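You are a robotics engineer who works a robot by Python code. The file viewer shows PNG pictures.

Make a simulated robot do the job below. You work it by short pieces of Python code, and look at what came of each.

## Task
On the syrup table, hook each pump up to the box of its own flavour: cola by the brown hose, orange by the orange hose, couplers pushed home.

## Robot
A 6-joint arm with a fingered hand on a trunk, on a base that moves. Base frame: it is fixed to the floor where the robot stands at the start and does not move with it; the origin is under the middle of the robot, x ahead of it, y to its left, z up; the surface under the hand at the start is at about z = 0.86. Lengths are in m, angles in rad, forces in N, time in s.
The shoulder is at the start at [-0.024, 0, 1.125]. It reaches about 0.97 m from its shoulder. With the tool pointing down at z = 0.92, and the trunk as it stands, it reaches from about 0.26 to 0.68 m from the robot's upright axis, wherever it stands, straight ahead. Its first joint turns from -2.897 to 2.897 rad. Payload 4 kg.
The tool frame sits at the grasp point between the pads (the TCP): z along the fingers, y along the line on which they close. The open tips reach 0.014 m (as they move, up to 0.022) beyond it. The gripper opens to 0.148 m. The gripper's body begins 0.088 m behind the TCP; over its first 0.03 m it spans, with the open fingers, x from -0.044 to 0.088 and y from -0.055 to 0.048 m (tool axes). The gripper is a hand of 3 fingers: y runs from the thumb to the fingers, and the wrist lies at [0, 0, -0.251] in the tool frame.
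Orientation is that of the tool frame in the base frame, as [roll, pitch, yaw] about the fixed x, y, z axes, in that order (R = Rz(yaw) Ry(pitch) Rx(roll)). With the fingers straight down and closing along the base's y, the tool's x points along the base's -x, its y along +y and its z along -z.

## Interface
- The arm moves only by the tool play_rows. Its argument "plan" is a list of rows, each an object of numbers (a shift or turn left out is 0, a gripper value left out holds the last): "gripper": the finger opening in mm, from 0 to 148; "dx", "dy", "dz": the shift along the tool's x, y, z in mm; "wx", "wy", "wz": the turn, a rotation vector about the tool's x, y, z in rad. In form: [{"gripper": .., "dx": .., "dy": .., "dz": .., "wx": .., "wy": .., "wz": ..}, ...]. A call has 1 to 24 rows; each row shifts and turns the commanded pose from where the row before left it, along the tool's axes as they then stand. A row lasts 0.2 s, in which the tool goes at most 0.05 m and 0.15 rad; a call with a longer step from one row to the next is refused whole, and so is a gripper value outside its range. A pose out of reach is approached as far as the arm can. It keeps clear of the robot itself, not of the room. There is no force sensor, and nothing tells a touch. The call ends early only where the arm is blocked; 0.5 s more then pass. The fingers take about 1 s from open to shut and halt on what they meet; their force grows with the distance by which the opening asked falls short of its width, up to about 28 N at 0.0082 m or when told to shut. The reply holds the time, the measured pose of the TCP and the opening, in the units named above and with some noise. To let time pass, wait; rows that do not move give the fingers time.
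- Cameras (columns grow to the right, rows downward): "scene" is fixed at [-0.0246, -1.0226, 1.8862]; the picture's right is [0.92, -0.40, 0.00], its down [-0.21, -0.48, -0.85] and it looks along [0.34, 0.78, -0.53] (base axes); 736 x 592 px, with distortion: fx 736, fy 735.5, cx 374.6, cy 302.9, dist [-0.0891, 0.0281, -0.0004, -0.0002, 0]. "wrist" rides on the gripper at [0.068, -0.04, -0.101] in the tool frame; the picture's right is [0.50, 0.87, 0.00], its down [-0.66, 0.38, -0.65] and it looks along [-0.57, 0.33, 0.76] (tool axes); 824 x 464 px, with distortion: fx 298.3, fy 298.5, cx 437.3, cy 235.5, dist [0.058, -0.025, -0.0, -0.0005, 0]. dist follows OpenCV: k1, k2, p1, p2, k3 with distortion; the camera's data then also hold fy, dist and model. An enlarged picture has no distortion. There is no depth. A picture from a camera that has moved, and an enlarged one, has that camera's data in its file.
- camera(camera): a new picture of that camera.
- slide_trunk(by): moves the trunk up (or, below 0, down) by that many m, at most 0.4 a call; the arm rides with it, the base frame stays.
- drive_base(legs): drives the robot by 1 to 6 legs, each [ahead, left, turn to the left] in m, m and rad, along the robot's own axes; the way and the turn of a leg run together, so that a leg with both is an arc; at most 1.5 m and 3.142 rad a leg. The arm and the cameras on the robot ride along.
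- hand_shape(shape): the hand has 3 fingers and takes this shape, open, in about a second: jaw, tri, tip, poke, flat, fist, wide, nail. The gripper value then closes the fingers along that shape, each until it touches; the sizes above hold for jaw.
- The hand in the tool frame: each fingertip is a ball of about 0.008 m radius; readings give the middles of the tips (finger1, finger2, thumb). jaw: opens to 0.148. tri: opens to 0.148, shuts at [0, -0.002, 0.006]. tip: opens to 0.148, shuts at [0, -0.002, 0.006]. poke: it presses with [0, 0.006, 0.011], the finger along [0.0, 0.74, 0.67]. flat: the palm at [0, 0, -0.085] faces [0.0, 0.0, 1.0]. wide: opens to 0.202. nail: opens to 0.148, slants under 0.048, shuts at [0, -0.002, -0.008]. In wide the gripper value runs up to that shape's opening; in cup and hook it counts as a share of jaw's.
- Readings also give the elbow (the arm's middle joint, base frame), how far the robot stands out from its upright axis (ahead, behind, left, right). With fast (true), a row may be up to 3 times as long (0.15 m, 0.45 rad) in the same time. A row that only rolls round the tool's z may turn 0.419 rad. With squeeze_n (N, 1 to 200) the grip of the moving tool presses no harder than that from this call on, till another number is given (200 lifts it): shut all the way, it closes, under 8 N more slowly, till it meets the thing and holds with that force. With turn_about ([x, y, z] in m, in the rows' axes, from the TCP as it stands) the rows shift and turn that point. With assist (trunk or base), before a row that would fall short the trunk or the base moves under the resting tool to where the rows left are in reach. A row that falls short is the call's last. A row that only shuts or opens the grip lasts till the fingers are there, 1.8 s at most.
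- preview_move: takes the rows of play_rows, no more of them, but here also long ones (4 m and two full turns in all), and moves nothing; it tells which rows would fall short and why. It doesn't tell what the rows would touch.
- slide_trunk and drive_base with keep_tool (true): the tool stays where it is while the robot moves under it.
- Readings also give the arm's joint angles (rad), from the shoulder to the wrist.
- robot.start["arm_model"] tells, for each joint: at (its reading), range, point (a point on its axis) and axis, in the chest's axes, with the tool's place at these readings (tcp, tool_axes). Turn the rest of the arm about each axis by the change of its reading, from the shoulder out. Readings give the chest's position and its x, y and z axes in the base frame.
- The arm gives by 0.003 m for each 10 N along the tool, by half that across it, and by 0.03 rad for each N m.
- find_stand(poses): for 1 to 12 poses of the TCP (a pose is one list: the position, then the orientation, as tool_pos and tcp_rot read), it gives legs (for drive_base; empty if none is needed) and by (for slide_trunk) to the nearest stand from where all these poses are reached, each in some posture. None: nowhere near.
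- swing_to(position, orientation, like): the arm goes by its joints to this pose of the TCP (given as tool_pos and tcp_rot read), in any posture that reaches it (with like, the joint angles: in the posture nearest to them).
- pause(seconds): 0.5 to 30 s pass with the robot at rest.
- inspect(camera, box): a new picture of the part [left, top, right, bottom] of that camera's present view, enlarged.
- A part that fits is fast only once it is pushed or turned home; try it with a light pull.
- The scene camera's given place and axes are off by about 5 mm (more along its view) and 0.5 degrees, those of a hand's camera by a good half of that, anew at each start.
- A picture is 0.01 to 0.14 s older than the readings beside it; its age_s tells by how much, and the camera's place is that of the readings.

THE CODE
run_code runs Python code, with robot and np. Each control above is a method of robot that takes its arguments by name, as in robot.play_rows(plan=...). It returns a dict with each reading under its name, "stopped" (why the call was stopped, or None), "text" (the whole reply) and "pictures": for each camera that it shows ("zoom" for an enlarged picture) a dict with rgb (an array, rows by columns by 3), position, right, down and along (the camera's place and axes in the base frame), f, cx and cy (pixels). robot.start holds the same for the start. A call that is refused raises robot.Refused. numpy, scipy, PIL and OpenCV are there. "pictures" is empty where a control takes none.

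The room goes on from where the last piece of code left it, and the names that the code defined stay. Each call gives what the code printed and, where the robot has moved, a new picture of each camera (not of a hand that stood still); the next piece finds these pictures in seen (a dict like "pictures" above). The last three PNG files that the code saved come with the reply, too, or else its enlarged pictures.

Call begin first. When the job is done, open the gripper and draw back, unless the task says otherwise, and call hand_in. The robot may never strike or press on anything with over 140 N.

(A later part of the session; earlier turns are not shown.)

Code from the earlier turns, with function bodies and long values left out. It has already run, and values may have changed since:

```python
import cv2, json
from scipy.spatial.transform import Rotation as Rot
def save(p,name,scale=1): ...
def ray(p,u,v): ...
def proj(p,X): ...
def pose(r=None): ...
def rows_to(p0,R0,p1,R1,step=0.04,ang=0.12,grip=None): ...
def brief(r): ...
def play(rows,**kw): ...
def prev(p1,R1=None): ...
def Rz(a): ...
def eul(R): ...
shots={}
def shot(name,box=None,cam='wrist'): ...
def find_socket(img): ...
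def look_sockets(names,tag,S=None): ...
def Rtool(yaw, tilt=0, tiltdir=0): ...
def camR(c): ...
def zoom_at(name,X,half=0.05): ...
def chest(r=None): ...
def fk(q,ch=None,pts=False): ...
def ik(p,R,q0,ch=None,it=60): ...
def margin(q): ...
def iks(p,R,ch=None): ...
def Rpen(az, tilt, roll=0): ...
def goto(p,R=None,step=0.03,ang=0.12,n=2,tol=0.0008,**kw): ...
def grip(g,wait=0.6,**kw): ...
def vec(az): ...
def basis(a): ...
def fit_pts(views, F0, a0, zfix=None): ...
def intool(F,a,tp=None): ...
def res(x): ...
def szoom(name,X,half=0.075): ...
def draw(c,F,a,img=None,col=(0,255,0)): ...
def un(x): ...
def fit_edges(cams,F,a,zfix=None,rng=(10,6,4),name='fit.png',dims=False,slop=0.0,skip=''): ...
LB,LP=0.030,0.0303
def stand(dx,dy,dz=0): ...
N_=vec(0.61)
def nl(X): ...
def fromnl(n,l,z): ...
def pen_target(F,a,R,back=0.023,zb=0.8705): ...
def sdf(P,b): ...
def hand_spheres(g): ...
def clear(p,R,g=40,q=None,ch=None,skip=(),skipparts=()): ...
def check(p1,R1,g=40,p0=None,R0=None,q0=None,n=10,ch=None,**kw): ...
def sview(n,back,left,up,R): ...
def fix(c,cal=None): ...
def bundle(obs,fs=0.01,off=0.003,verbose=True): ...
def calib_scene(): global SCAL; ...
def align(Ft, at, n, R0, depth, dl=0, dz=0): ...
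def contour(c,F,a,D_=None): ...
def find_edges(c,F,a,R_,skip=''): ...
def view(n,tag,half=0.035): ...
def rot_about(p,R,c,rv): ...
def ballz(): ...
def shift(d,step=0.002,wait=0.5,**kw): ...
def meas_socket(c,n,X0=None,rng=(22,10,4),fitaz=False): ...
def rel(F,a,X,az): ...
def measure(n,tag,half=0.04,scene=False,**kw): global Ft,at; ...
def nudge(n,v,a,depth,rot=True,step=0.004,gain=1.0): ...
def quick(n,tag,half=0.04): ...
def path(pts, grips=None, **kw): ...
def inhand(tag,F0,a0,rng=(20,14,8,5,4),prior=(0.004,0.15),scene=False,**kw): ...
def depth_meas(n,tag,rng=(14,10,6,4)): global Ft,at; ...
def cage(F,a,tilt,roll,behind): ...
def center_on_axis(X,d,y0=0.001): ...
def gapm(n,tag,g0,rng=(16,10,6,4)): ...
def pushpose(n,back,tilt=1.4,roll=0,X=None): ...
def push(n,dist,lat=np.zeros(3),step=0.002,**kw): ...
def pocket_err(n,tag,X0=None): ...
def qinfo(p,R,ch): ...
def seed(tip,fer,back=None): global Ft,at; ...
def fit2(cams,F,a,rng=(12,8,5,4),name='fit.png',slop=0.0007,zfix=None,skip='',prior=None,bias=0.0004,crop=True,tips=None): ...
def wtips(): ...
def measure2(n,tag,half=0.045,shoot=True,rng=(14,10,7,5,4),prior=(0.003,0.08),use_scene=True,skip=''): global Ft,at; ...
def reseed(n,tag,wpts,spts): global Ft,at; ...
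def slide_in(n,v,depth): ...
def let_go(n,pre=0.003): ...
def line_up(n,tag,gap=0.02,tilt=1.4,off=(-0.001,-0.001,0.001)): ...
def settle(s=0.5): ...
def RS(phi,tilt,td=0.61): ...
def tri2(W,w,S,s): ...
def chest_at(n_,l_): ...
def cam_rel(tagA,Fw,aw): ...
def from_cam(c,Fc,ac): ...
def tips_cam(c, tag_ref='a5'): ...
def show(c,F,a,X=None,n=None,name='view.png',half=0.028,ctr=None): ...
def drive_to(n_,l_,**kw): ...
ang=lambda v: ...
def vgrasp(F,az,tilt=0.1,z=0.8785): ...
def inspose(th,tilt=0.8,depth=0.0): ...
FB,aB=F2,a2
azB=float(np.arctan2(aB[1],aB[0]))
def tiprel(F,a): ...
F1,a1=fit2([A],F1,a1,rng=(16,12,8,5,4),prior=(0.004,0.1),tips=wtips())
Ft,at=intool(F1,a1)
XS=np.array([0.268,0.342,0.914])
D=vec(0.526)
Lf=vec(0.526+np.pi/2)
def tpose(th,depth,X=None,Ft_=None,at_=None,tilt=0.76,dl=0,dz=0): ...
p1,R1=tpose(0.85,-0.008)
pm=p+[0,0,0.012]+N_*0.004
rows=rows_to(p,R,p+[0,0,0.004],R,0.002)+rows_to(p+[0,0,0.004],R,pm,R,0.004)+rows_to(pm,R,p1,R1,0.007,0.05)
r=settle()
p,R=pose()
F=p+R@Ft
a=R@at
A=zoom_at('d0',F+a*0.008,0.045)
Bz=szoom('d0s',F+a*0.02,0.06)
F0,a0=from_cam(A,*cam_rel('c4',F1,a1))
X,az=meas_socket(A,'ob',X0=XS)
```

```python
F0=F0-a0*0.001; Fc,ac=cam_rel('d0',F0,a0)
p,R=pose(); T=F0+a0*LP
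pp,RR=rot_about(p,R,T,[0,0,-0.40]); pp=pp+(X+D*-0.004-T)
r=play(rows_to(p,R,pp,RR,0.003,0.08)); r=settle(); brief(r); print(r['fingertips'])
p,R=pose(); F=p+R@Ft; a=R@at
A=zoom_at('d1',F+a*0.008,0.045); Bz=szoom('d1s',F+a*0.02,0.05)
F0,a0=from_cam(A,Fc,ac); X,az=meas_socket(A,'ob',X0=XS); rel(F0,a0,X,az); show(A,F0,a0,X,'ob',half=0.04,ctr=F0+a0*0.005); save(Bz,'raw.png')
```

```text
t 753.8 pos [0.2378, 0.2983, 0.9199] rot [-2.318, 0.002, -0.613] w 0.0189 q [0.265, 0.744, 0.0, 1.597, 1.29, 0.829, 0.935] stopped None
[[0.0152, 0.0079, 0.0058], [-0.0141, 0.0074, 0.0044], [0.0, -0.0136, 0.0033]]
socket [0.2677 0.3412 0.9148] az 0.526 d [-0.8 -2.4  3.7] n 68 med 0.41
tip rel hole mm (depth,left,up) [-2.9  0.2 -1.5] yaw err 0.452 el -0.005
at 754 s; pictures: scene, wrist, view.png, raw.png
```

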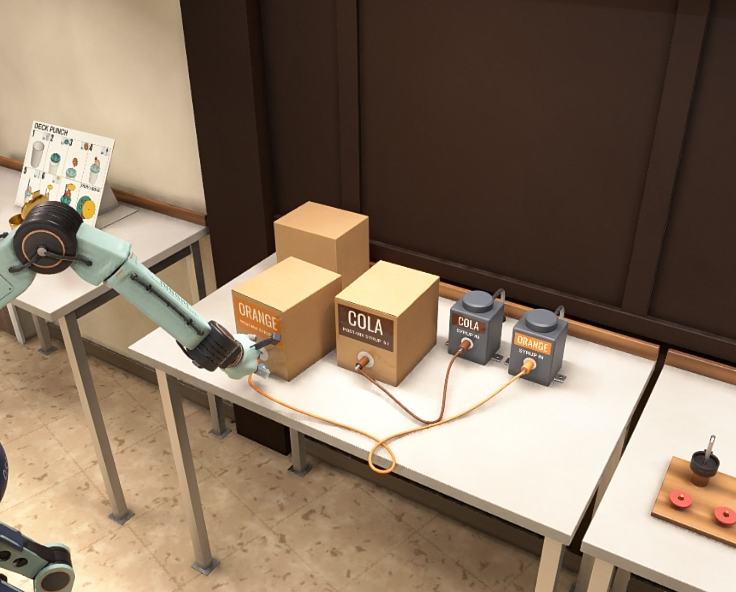

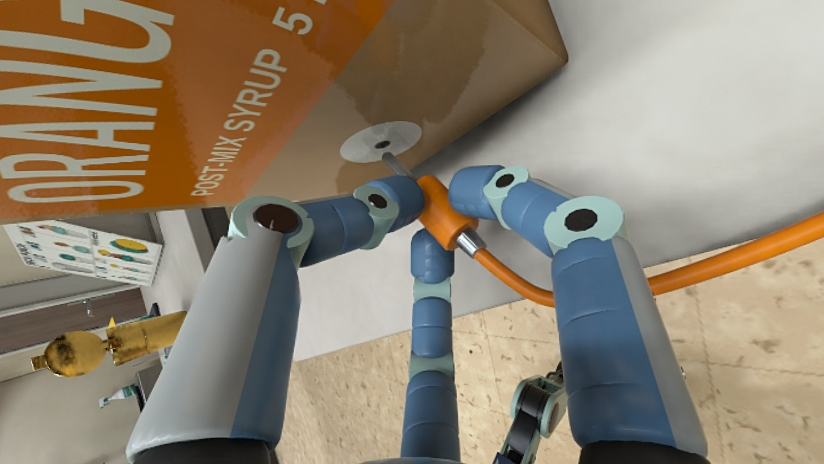

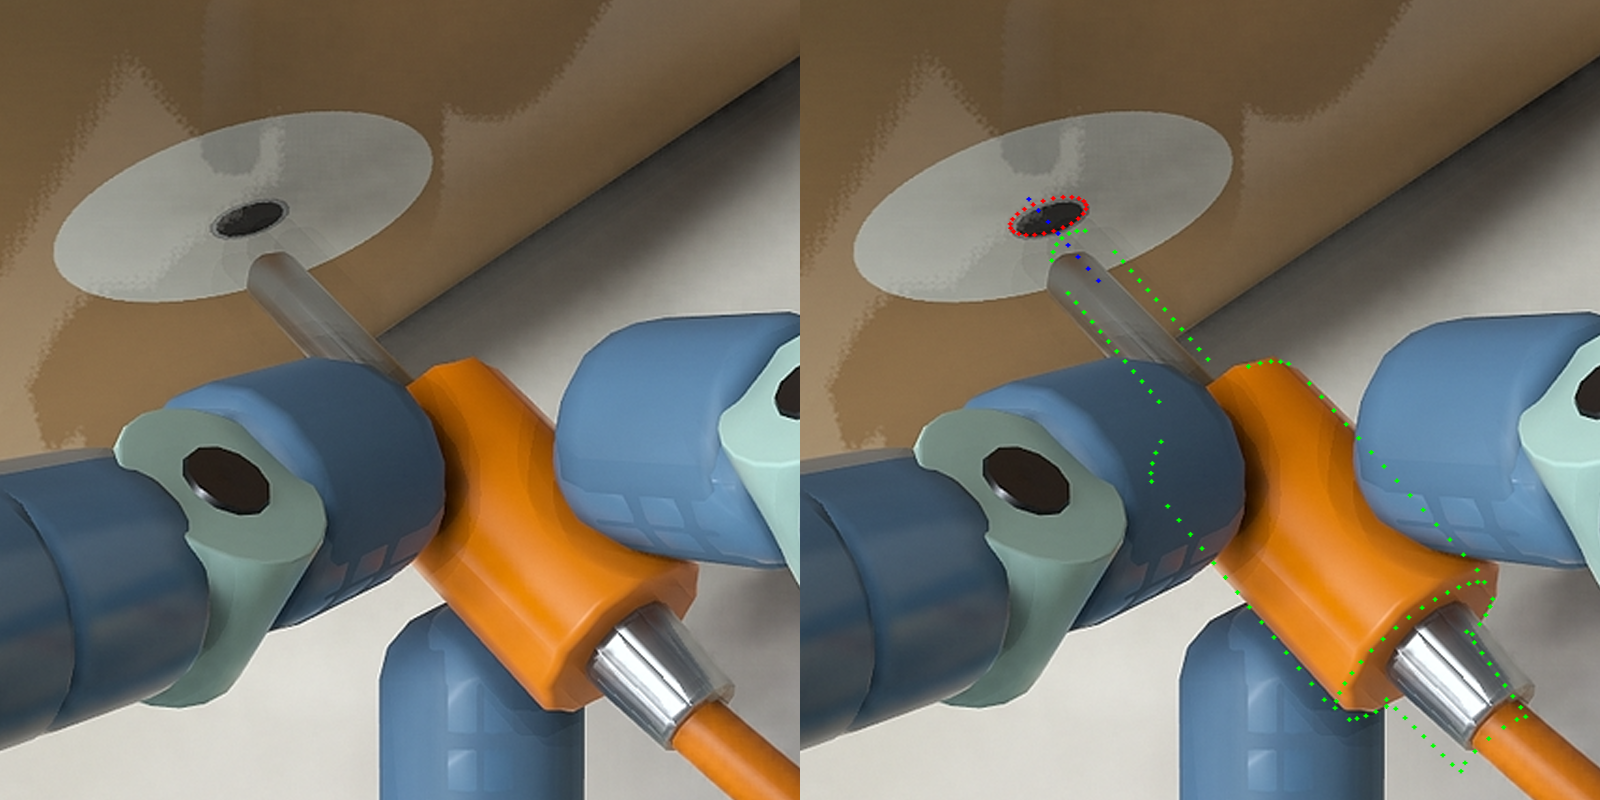

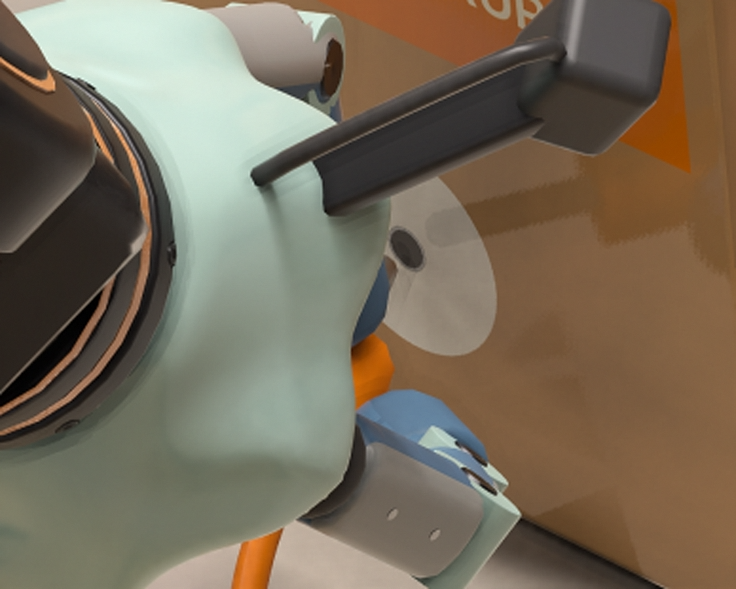

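```python
ag=Rz(0.07)@a0; Fg=F0-a0*0.018+ag*0.018
F1,a1=fit2([A],Fg,ag,rng=(12,8,5,4),prior=(0.003,0.08),tips=wtips()); v=rel(F1,a1,X,az)
show(A,F1,a1,X,'ob',half=0.04,ctr=F1+a1*0.005)
o,rr=ray(Bz,406,247); Xsc=o+rr*((X-o)@rr); print('scene hole offset',np.round((Xsc-X)*1000,1))
Bc=dict(Bz); Bc['position']=Bz['position']-(Xsc-X); show(Bc,F1,a1,X,'ob',name='view2.png',half=0.02)
```

```text
fit F [0.2476 0.3152 0.9131] az 1.044 el -0.002 sd [0.7 0.8 0.8] [0.005 0.007] cost 8.4 n [71] nuis [[0.0, -0.0, -0.0, -0.2, -0.1, 0.1, -0.2, 0.1, -0.1]]
tip rel hole mm (depth,left,up) [-4.1  2.5 -1.7] yaw err 0.519 el -0.002
scene hole offset [ 0.2 -0.8 -1. ]
at 754 s; pictures: fit.png, view.png, view2.png
```

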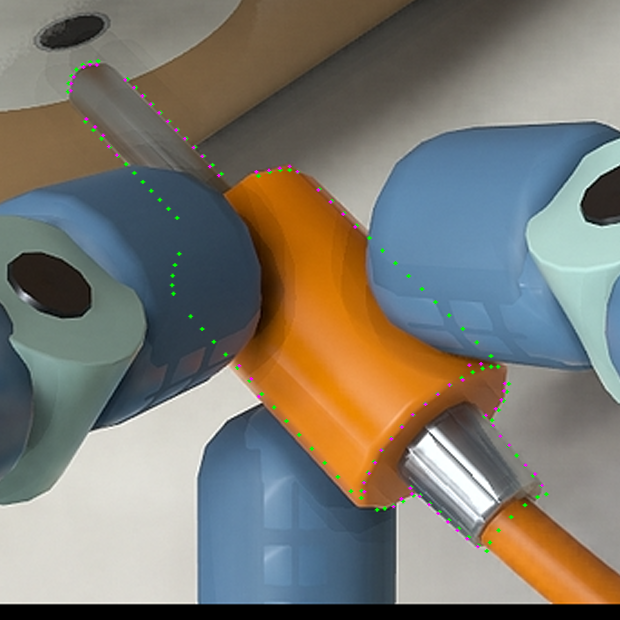

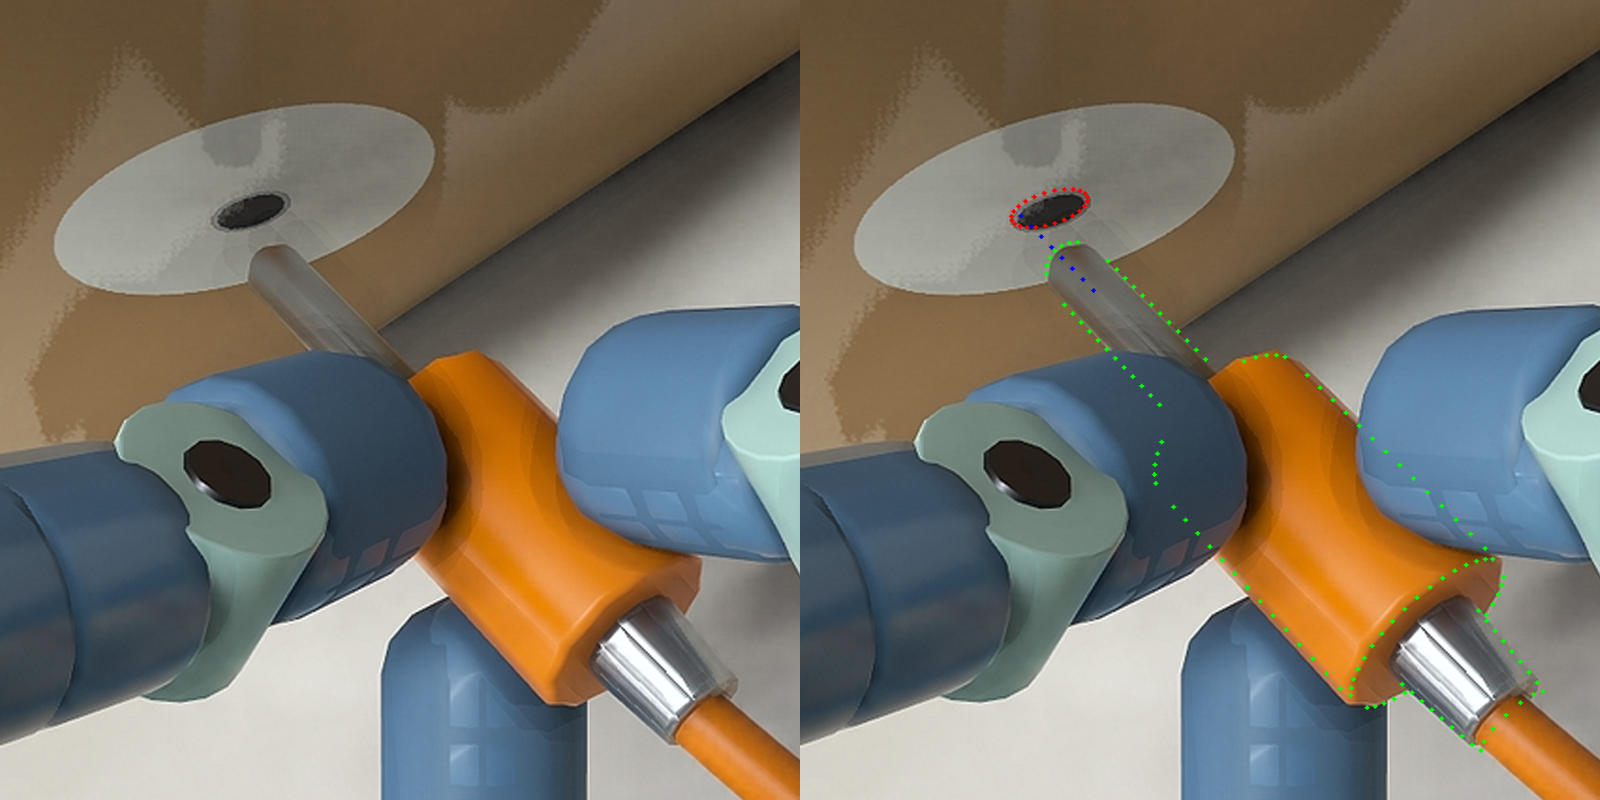

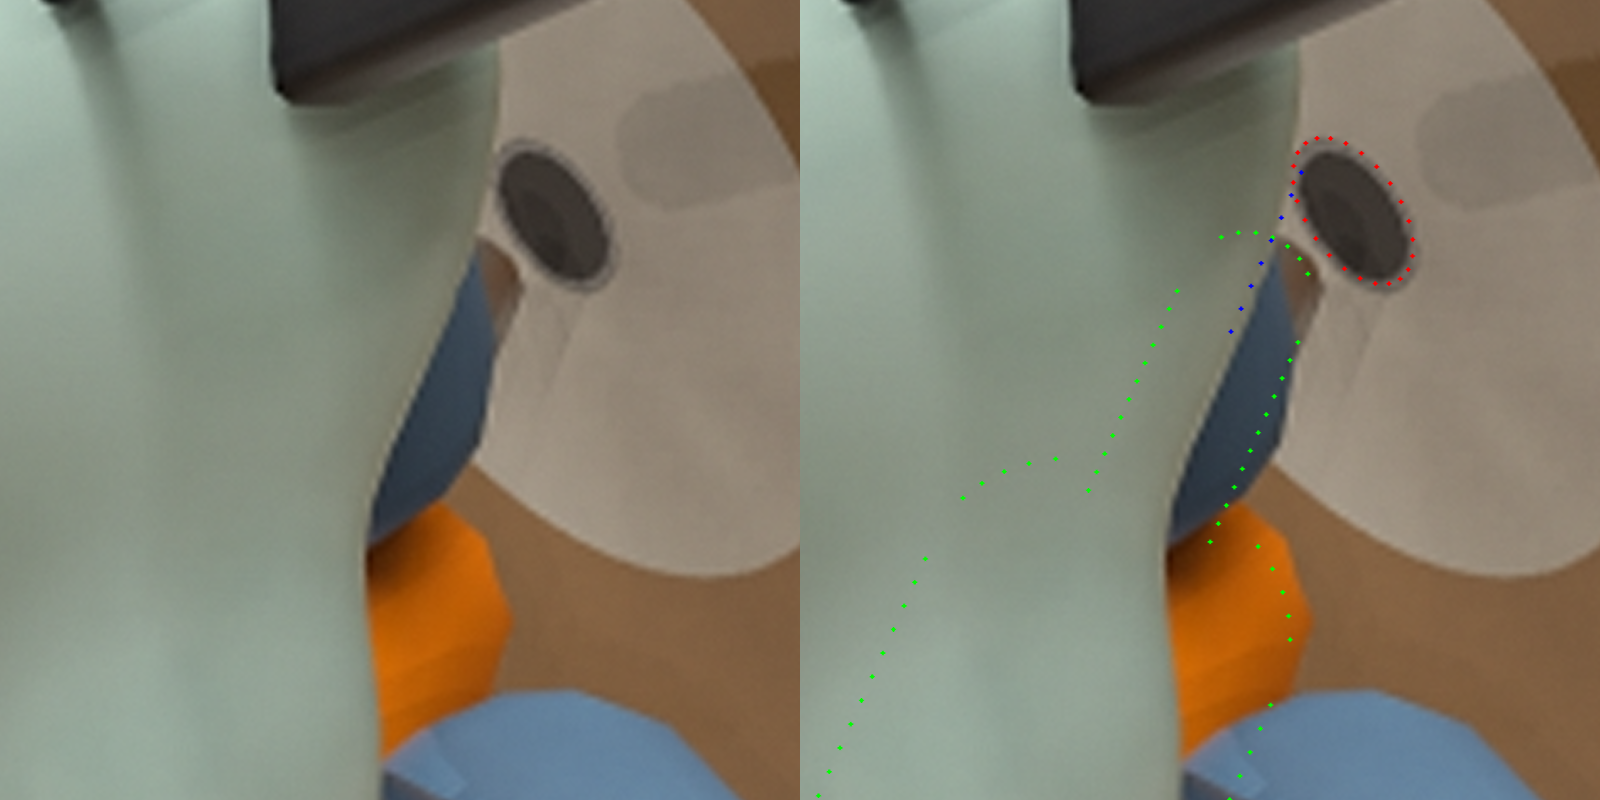

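```python
Fc,ac=cam_rel('d1',F1,a1)
p,R=pose(); T=F1+a1*LP
pp,RR=rot_about(p,R,T,[0,0,-0.25]); pp=pp+(X+D*-0.002-Lf*0.0015-T)
r=play(rows_to(p,R,pp,RR,0.003,0.08)); r=settle(); brief(r); print(r['fingertips'])
p,R=pose(); F=p+R@Ft; a=R@at
A=zoom_at('d2',F+a*0.008,0.045); Bz=szoom('d2s',F+a*0.02,0.05)
F0,a0=from_cam(A,Fc,ac); X,az=meas_socket(A,'ob',X0=XS); rel(F0,a0,X,az)
ag=Rz(0.045)@a0; Fg=F0-a0*0.02+ag*0.02
show(A,Fg,ag,X,'ob',half=0.04,ctr=Fg+ag*0.005); save(Bz,'raw.png')
```

```text
t 758.8 pos [0.2327, 0.3029, 0.921] rot [-2.313, 0.004, -0.86] w 0.0189 q [0.216, 0.658, 0.0, 1.787, 1.611, 0.646, 0.824] stopped None
[[0.0149, 0.0072, 0.0047], [-0.0141, 0.0074, 0.0044], [0.0, -0.0136, 0.0033]]
socket [0.2674 0.3403 0.9151] az 0.525 d [-1.  -3.3  4.1] n 68 med 0.35
tip rel hole mm (depth,left,up) [-1.  -1.3  0.5] yaw err 0.274 el 0.003
at 759 s; pictures: scene, wrist, view.png, raw.png
```

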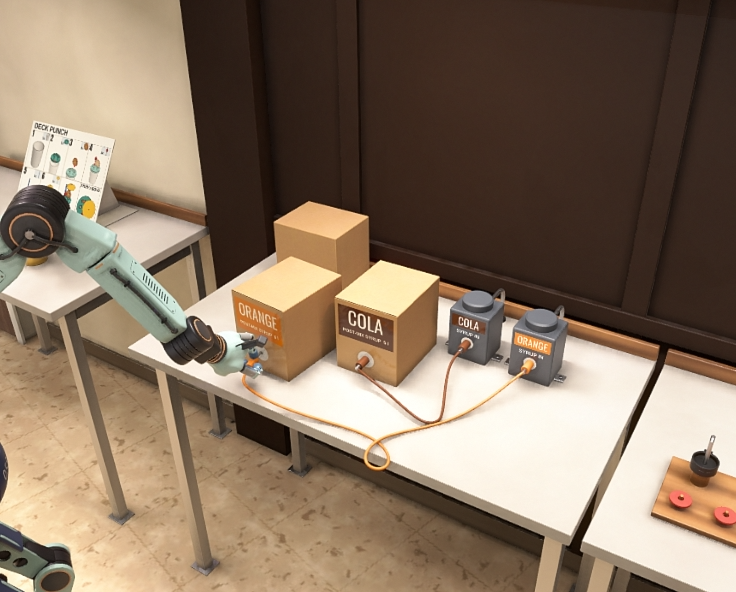

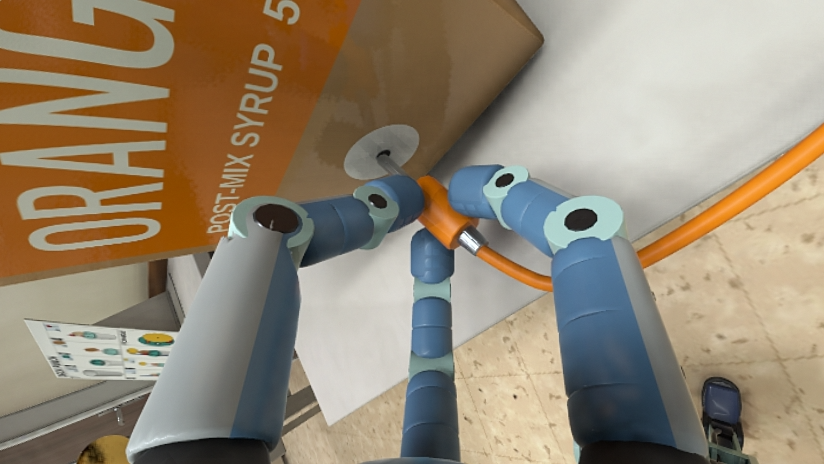

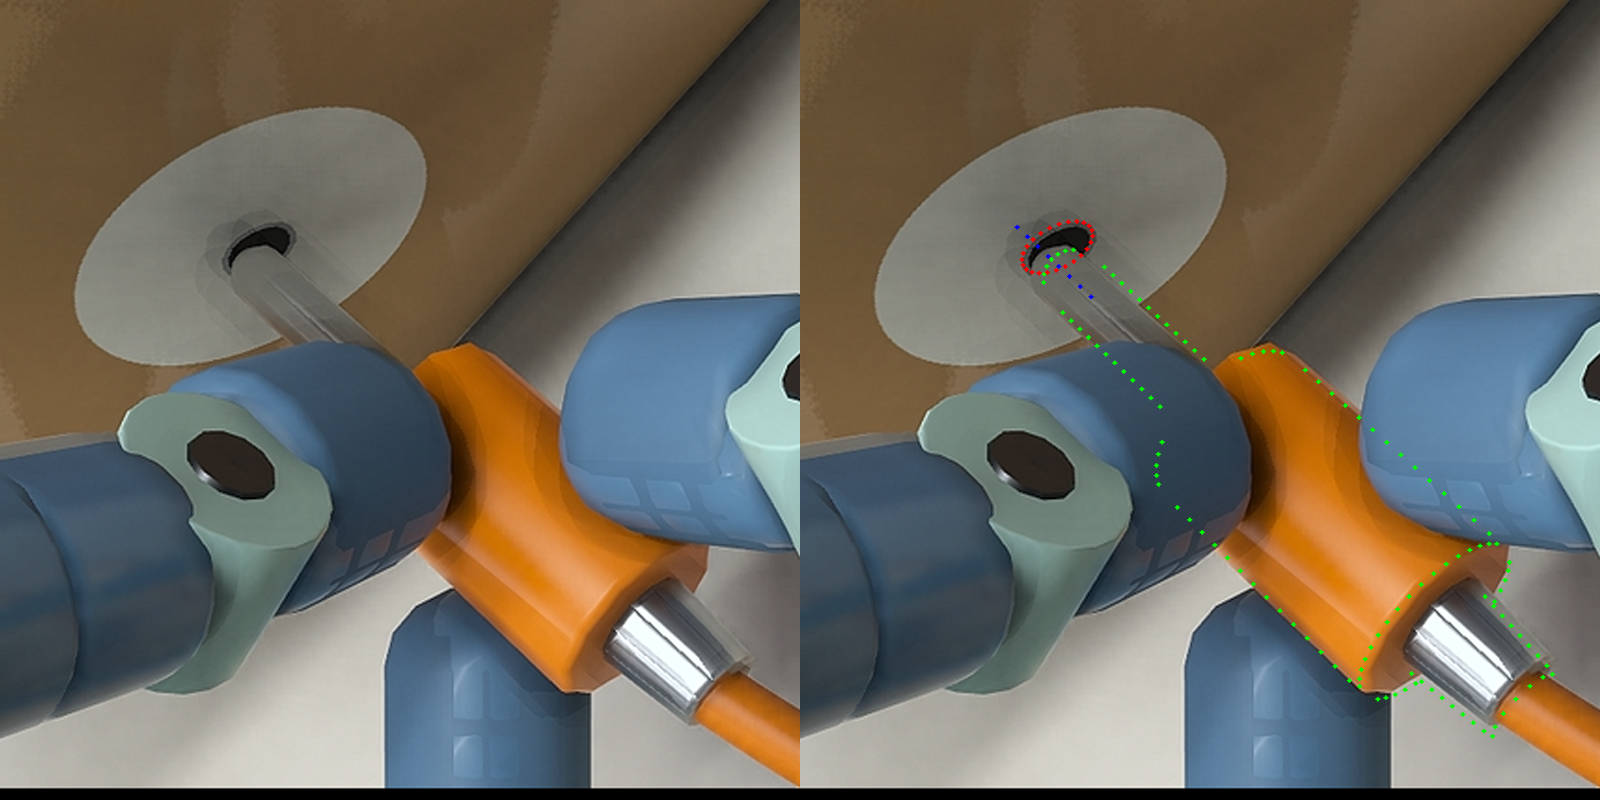

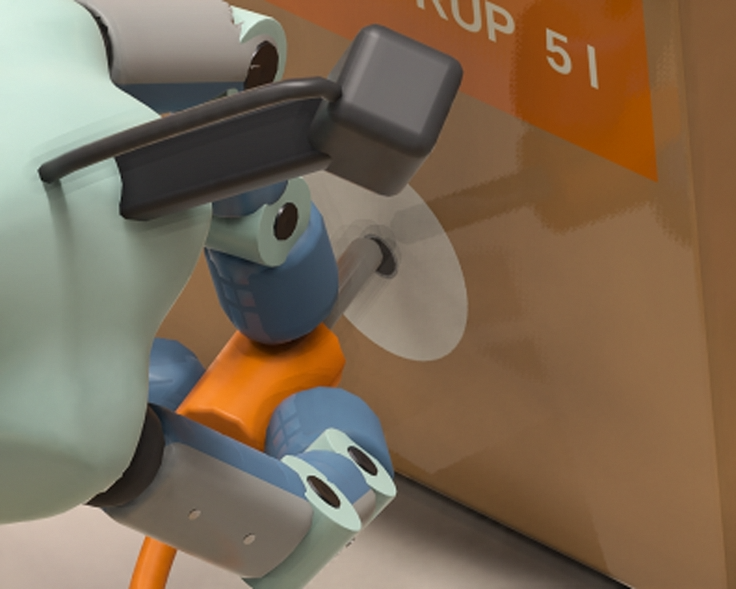

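```python
F1,a1=Fg+ag*0.0005,ag; Fc,ac=cam_rel('d2',F1,a1); v=rel(F1,a1,X,az)
p,R=pose(); T=F1+a1*LP; th0=0.32; pts=[]
for dp,th in ((0.0005,0.32),(0.002,0.31),(0.003,0.28),(0.004,0.23),(0.005,0.18),(0.006,0.13)):
    pp,RR=rot_about(p,R,T,[0,0,th-th0]); pts.append((pp+(X+D*dp-Lf*0.0004-T),RR))
r=path(pts); r=settle(); brief(r); print(r['fingertips'])
p,R=pose(); F=p+R@Ft; a=R@at
A=zoom_at('d3',F+a*0.008,0.045); Bz=szoom('d3s',F+a*0.02,0.05)
F0,a0=from_cam(A,Fc,ac); X,az=meas_socket(A,'ob',X0=XS); rel(F0,a0,X,az)
show(A,F0,a0,X,'ob',half=0.04,ctr=F0+a0*0.005); save(Bz,'raw.png')
```

```text
tip rel hole mm (depth,left,up) [-1.2  1.   0.5] yaw err 0.319 el 0.003
t 764.3 pos [0.2308, 0.311, 0.9222] rot [-2.314, 0.005, -1.056] w 0.0189 q [0.15, 0.609, 0.0, 1.892, 1.948, 0.518, 0.684] stopped None
[[0.0152, 0.0056, 0.0049], [-0.0124, 0.0081, 0.005], [-0.0002, -0.0088, 0.0019]]
socket [0.2682 0.3416 0.914 ] az 0.524 d [-0.2 -2.   3. ] n 56 med 0.38
tip rel hole mm (depth,left,up) [ 3.4 -1.8  1.4] yaw err 0.123 el 0.001
at 764 s; pictures: scene, wrist, view.png, raw.png
```

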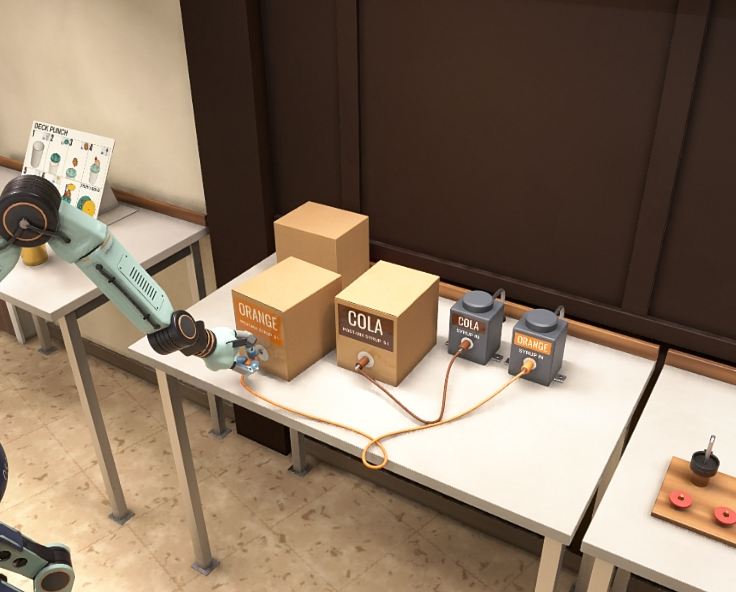

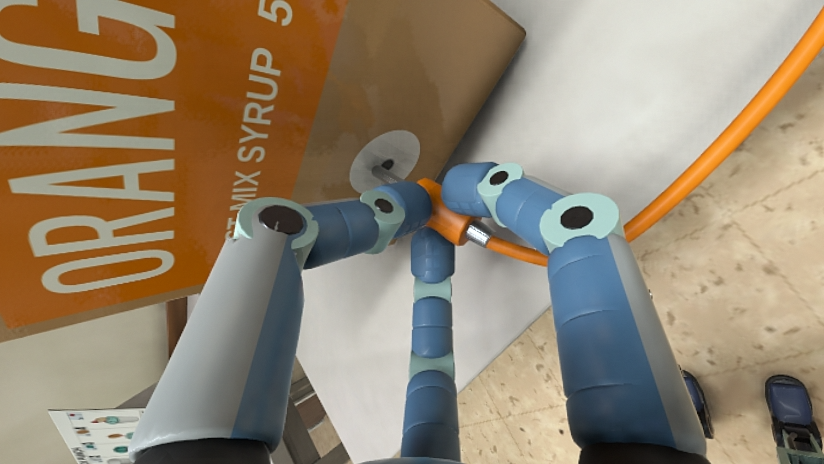

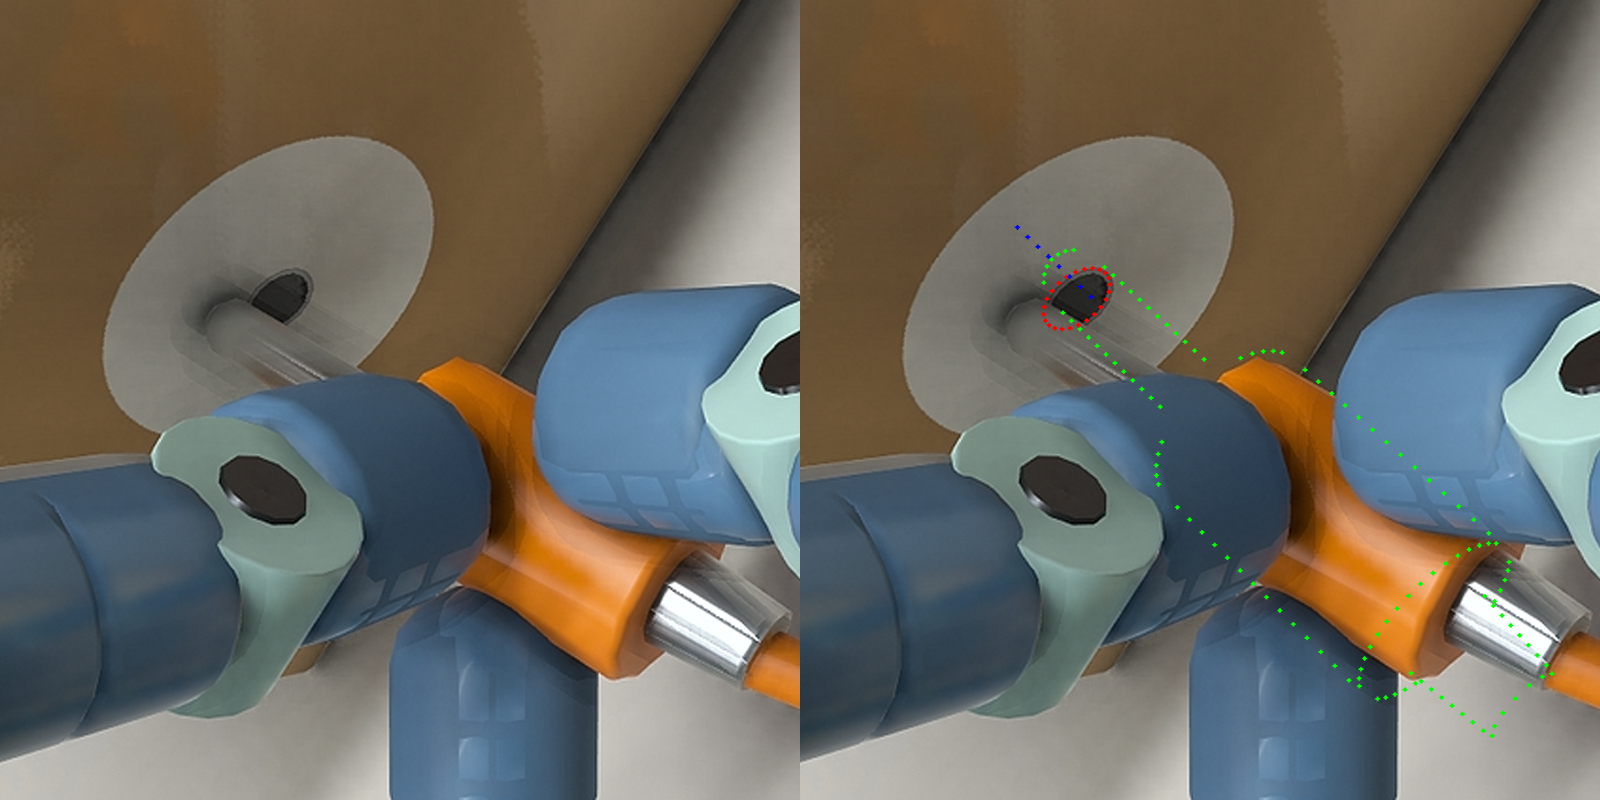

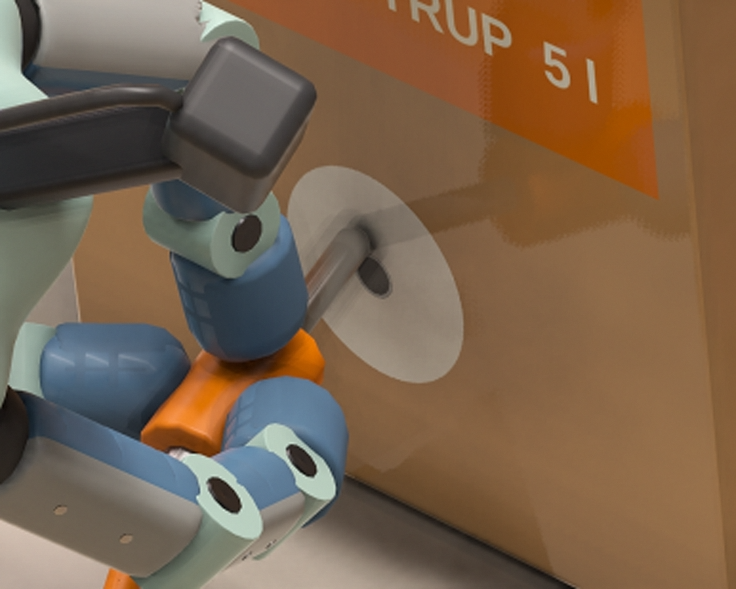

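```python
p,R=pose(); T=X+Lf*0.005+[0,0,0.004]
pts=[]; dz=0.8695-ballz()[:2].min()
for k,t in enumerate(np.linspace(0,1,9)[1:]):
    pp,RR=rot_about(p,R,T,[0,0,0.62*min(1,t*1.3)]); pts.append((pp-D*min(0.008,0.004*(k+1))+[0,0,dz*(3*t*t-2*t**3)],RR))
r=path(pts); r=settle(); brief(r); print(r['fingertips'],ballz())
p,R=pose(); A=zoom_at('e0',p+R@Ft,0.05); save(A,'raw.png')
```

```text
t 766.7 pos [0.252, 0.2947, 0.8804] rot [-2.318, 0.003, -0.436] w 0.0179 q [0.278, 0.916, 0.0, 1.361, 1.138, 0.967, 0.948] stopped None
[[0.0143, 0.0028, 0.0045], [-0.0144, 0.0047, 0.0036], [-0.0002, -0.0099, 0.0031]] [0.8752 0.8745 0.8856]
at 767 s; pictures: scene, wrist, raw.png
```

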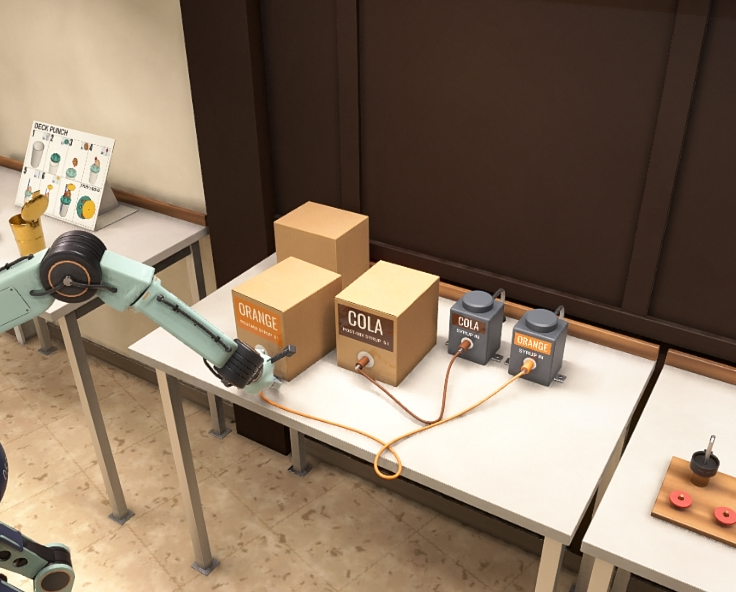

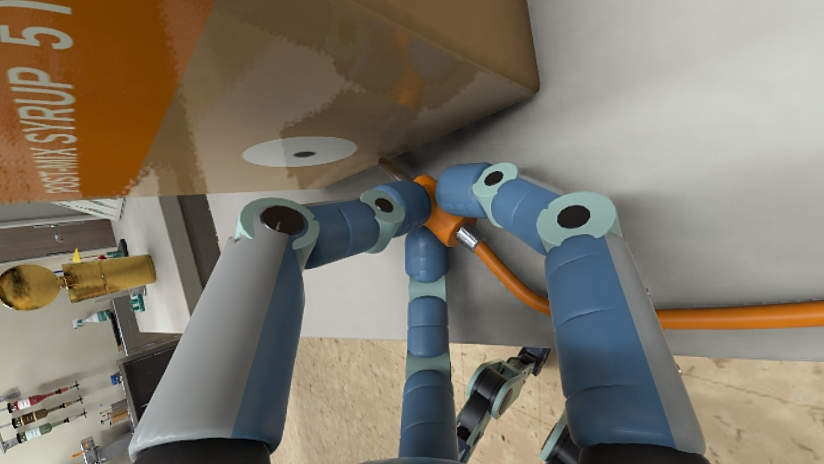

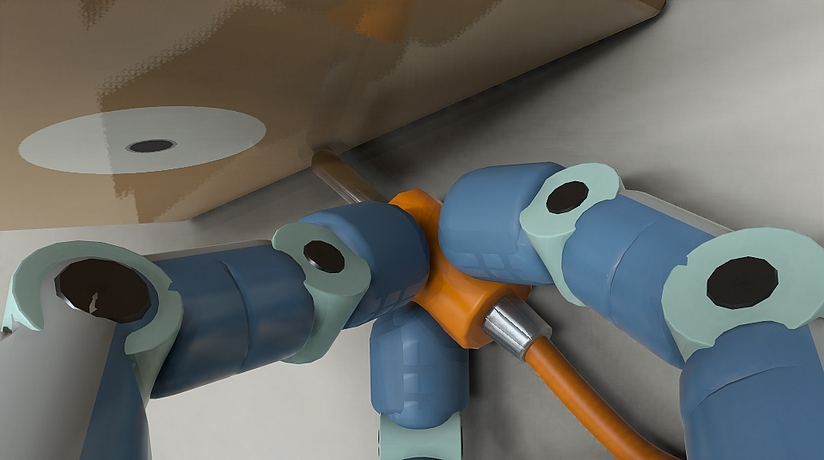

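```python
r=play([dict(gripper=g) for g in (20,24,28)]); r=settle(1.0); print(r['gripper_width'],r['fingertips'],ballz())
p,R=pose(); A=zoom_at('e1',p+R@Ft,0.05); save(A,'raw.png')
```

```text
0.028 [[0.0192, 0.01, 0.0066], [-0.0181, 0.0103, 0.0052], [0.0002, -0.022, 0.0048]] [0.8671 0.868  0.8919]
at 769 s; pictures: scene, wrist, raw.png
```

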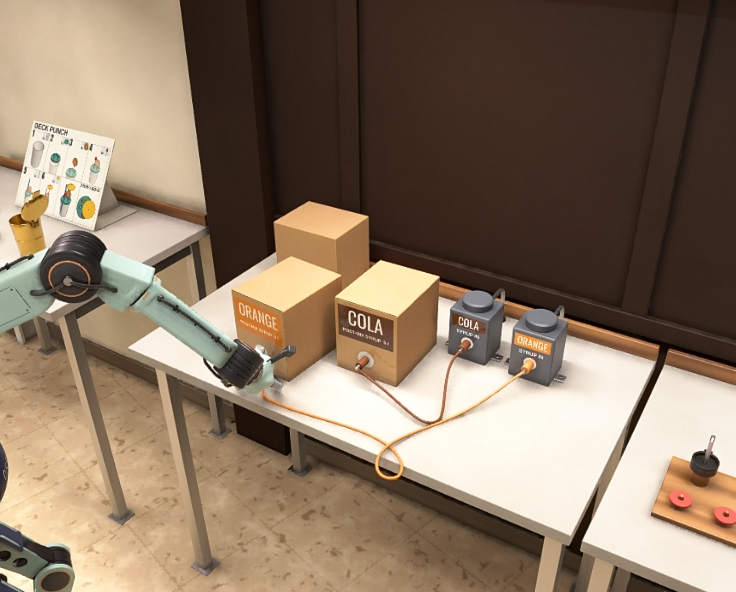

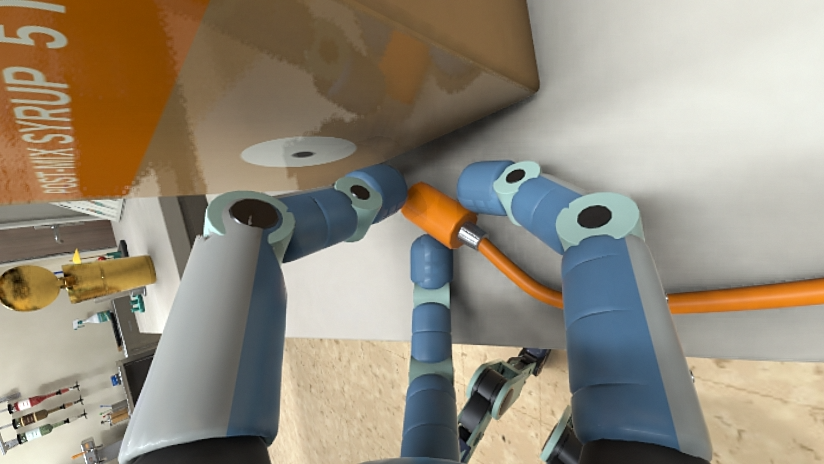

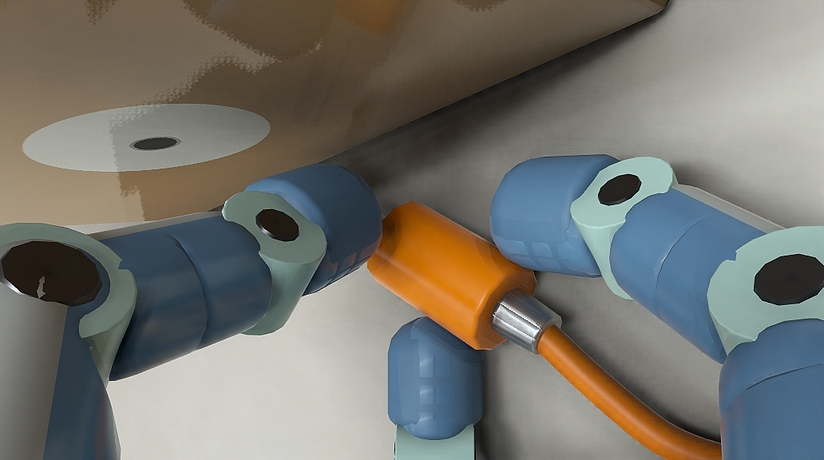

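```python
def crop(c,P,half,size=700):
    C=proj(c,[P])[0]; h=half*c['f']/((P-c['position'])@c['along']); k=size/(2*h)
    Mx=np.array([[k,0,size/2-k*C[0]],[0,k,size/2-k*C[1]]]); return cv2.warpAffine(c['rgb'],Mx,(size,size),flags=cv2.INTER_CUBIC),Mx
def enh(im,lo=30,hi=190): return np.clip((im.astype(float)-lo)*255/(hi-lo),0,255).astype(np.uint8)
def dots(im,Mx,c,P,col,rad=12):
    for q in proj(c,P): cv2.circle(im,tuple(np.round((Mx@np.r_[q,1])*8).astype(int).tolist()),rad,col,-1,cv2.LINE_AA,3)
def ring(C,a,r,n=28):
    u=np.cross([0,0,1],a); u/=np.linalg.norm(u); w=np.cross(a,u); t=np.linspace(0,2*np.pi,n,endpoint=False); return C+r*(np.cos(t)[:,None]*u+np.sin(t)[:,None]*w)
A=fix(shots['d2']); Bz=fix(shots['d2s']); X2,az=meas_socket(A,'ob',X0=XS)
o,rr=ray(fix(shots['d1s']),406,247.5); Xsc=o+rr*((XS-o)@rr)
Bc=dict(Bz); Bc['position']=Bz['position']-(Xsc-X2)
F1,a1=from_cam(A,Fc,ac); rel(F1,a1,X2,az)
ims=[]
for c in (A,Bc):
    im,Mx=crop(c,X2-D*0.003,0.012); im=enh(im); im2=im.copy()
    dots(im2,Mx,c,ring(X2,D,0.0042),(255,0,0)); dots(im2,Mx,c,ring(F1+a1*LP,a1,0.0024),(0,255,0)); dots(im2,Mx,c,ring(F1+a1*(LP-0.001),a1,0.00325),(0,255,255))
    for nm,dv,col in (('L',Lf,(255,255,0)),('U',np.array([0,0,1.]),(255,0,255))): dots(im2,Mx,c,[X2+dv*s for s in np.arange(0.005,0.011,0.001)],col,20)
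    ims.append(np.vstack([im,im2]))
save(np.hstack(ims),'view.png')
```

```text
socket [0.2674 0.3403 0.9151] az 0.525 d [-1.  -3.3  4.1] n 68 med 0.35
tip rel hole mm (depth,left,up) [-1.2  1.   0.5] yaw err 0.319 el 0.003
at 769 s; pictures: view.png
```

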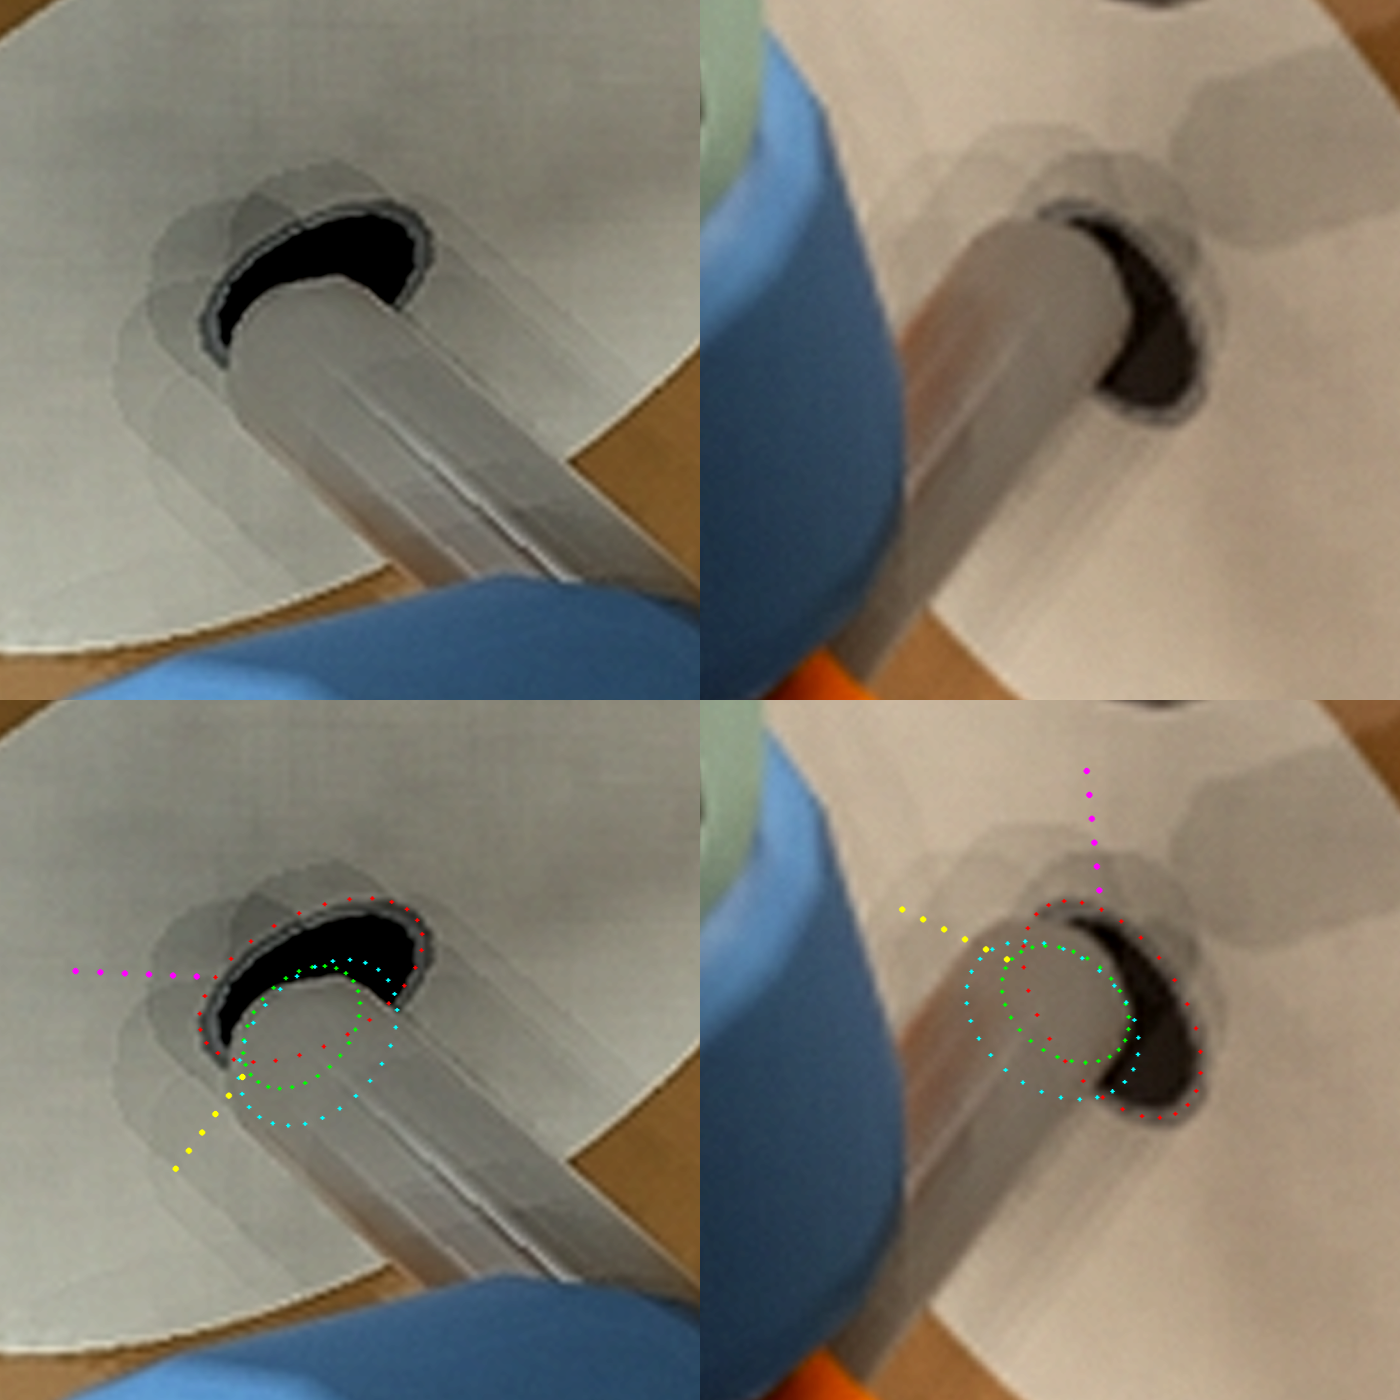

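```python
import time
t=time.time(); X2,az=meas_socket(A,'ob',X0=XS); print(time.time()-t)
p,R=shots['d2']['tool']; T2=p+np.array([[0.0149, 0.0072, 0.0047], [-0.0141, 0.0074, 0.0044], [0.0, -0.0136, 0.0033]])@R.T
t=time.time(); ag=Rz(-0.045)@a1; Ff,af=fit2([A],F1-a1*0.02+ag*0.02,ag,rng=(12,7,4),prior=(0.003,0.08),tips=T2); print(time.time()-t); rel(Ff,af,X2,az)
```

```text
socket [0.2674 0.3403 0.9151] az 0.525 d [-1.  -3.3  4.1] n 68 med 0.35
0.10685229301452637
fit F [0.2461 0.318  0.916 ] az 0.827 el 0.074 sd [0.7 0.8 0.8] [0.005 0.007] cost 7.2 n [65] nuis [[-0.0, 0.0, 0.0, -0.2, 0.1, 0.2, 0.0, 0.1, 0.2]]
2.093341588973999
tip rel hole mm (depth,left,up) [-0.7  0.4  3.1] yaw err 0.302 el 0.074
at 769 s; pictures: fit.png
```

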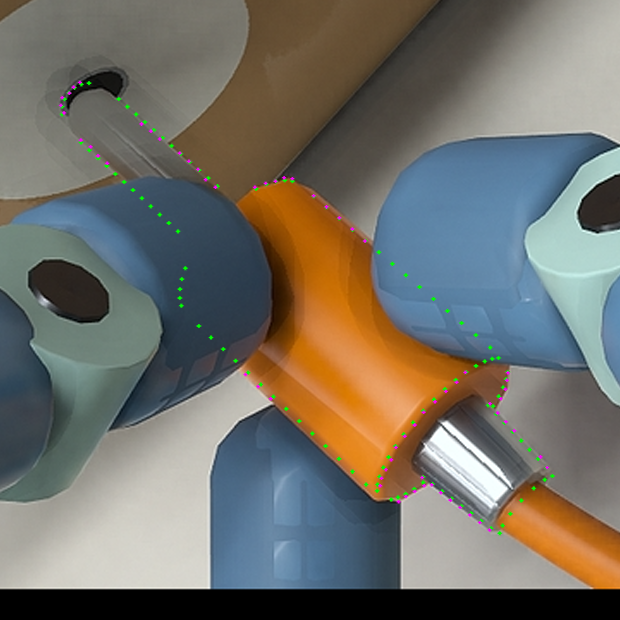

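```python
c=fix(shots['c2']); Fq,aq=fit2([c],FB,aB,rng=(12,6,4),name=None)
def pinhull(T,a,prof): return np.vstack([ring(T+a*s,a,r,24) for s,r in prof])
PROF=[(-0.016,0.00325),(-0.0012,0.00325),(0,0.0024)]
im,Mx=crop(c,Fq+aq*0.027,0.008); im=enh(im,20,220); im2=im.copy()
H=cv2.convexHull((np.c_[proj(c,pinhull(Fq+aq*LP,aq,PROF)),np.ones(72)]@Mx.T).astype(np.float32)); cv2.polylines(im2,[np.round(H).astype(np.int32)],True,(0,255,0),1,cv2.LINE_AA)
c=fix(shots['d0']); im3,_=crop(c,from_cam(c,Fc,ac)[0]+from_cam(c,Fc,ac)[1]*0.027,0.008)
save(np.hstack([im,im2,enh(im3,20,220)]),'view.png')
```

```text
fit F [0.2329 0.2609 0.8723] az 1.651 el 0.002 sd [0.9 0.8 1.2] [0.006 0.01 ] cost 10.3 n [93] nuis [[-0.0, 0.0, -0.0, -0.1, 0.2, 0.1, -0.1, 0.1, 0.0]]
at 769 s; pictures: none, as the robot has not moved
```

```python
save(np.hstack([im,im2]),'tip.png')
```

```text
at 769 s; pictures: tip.png
```

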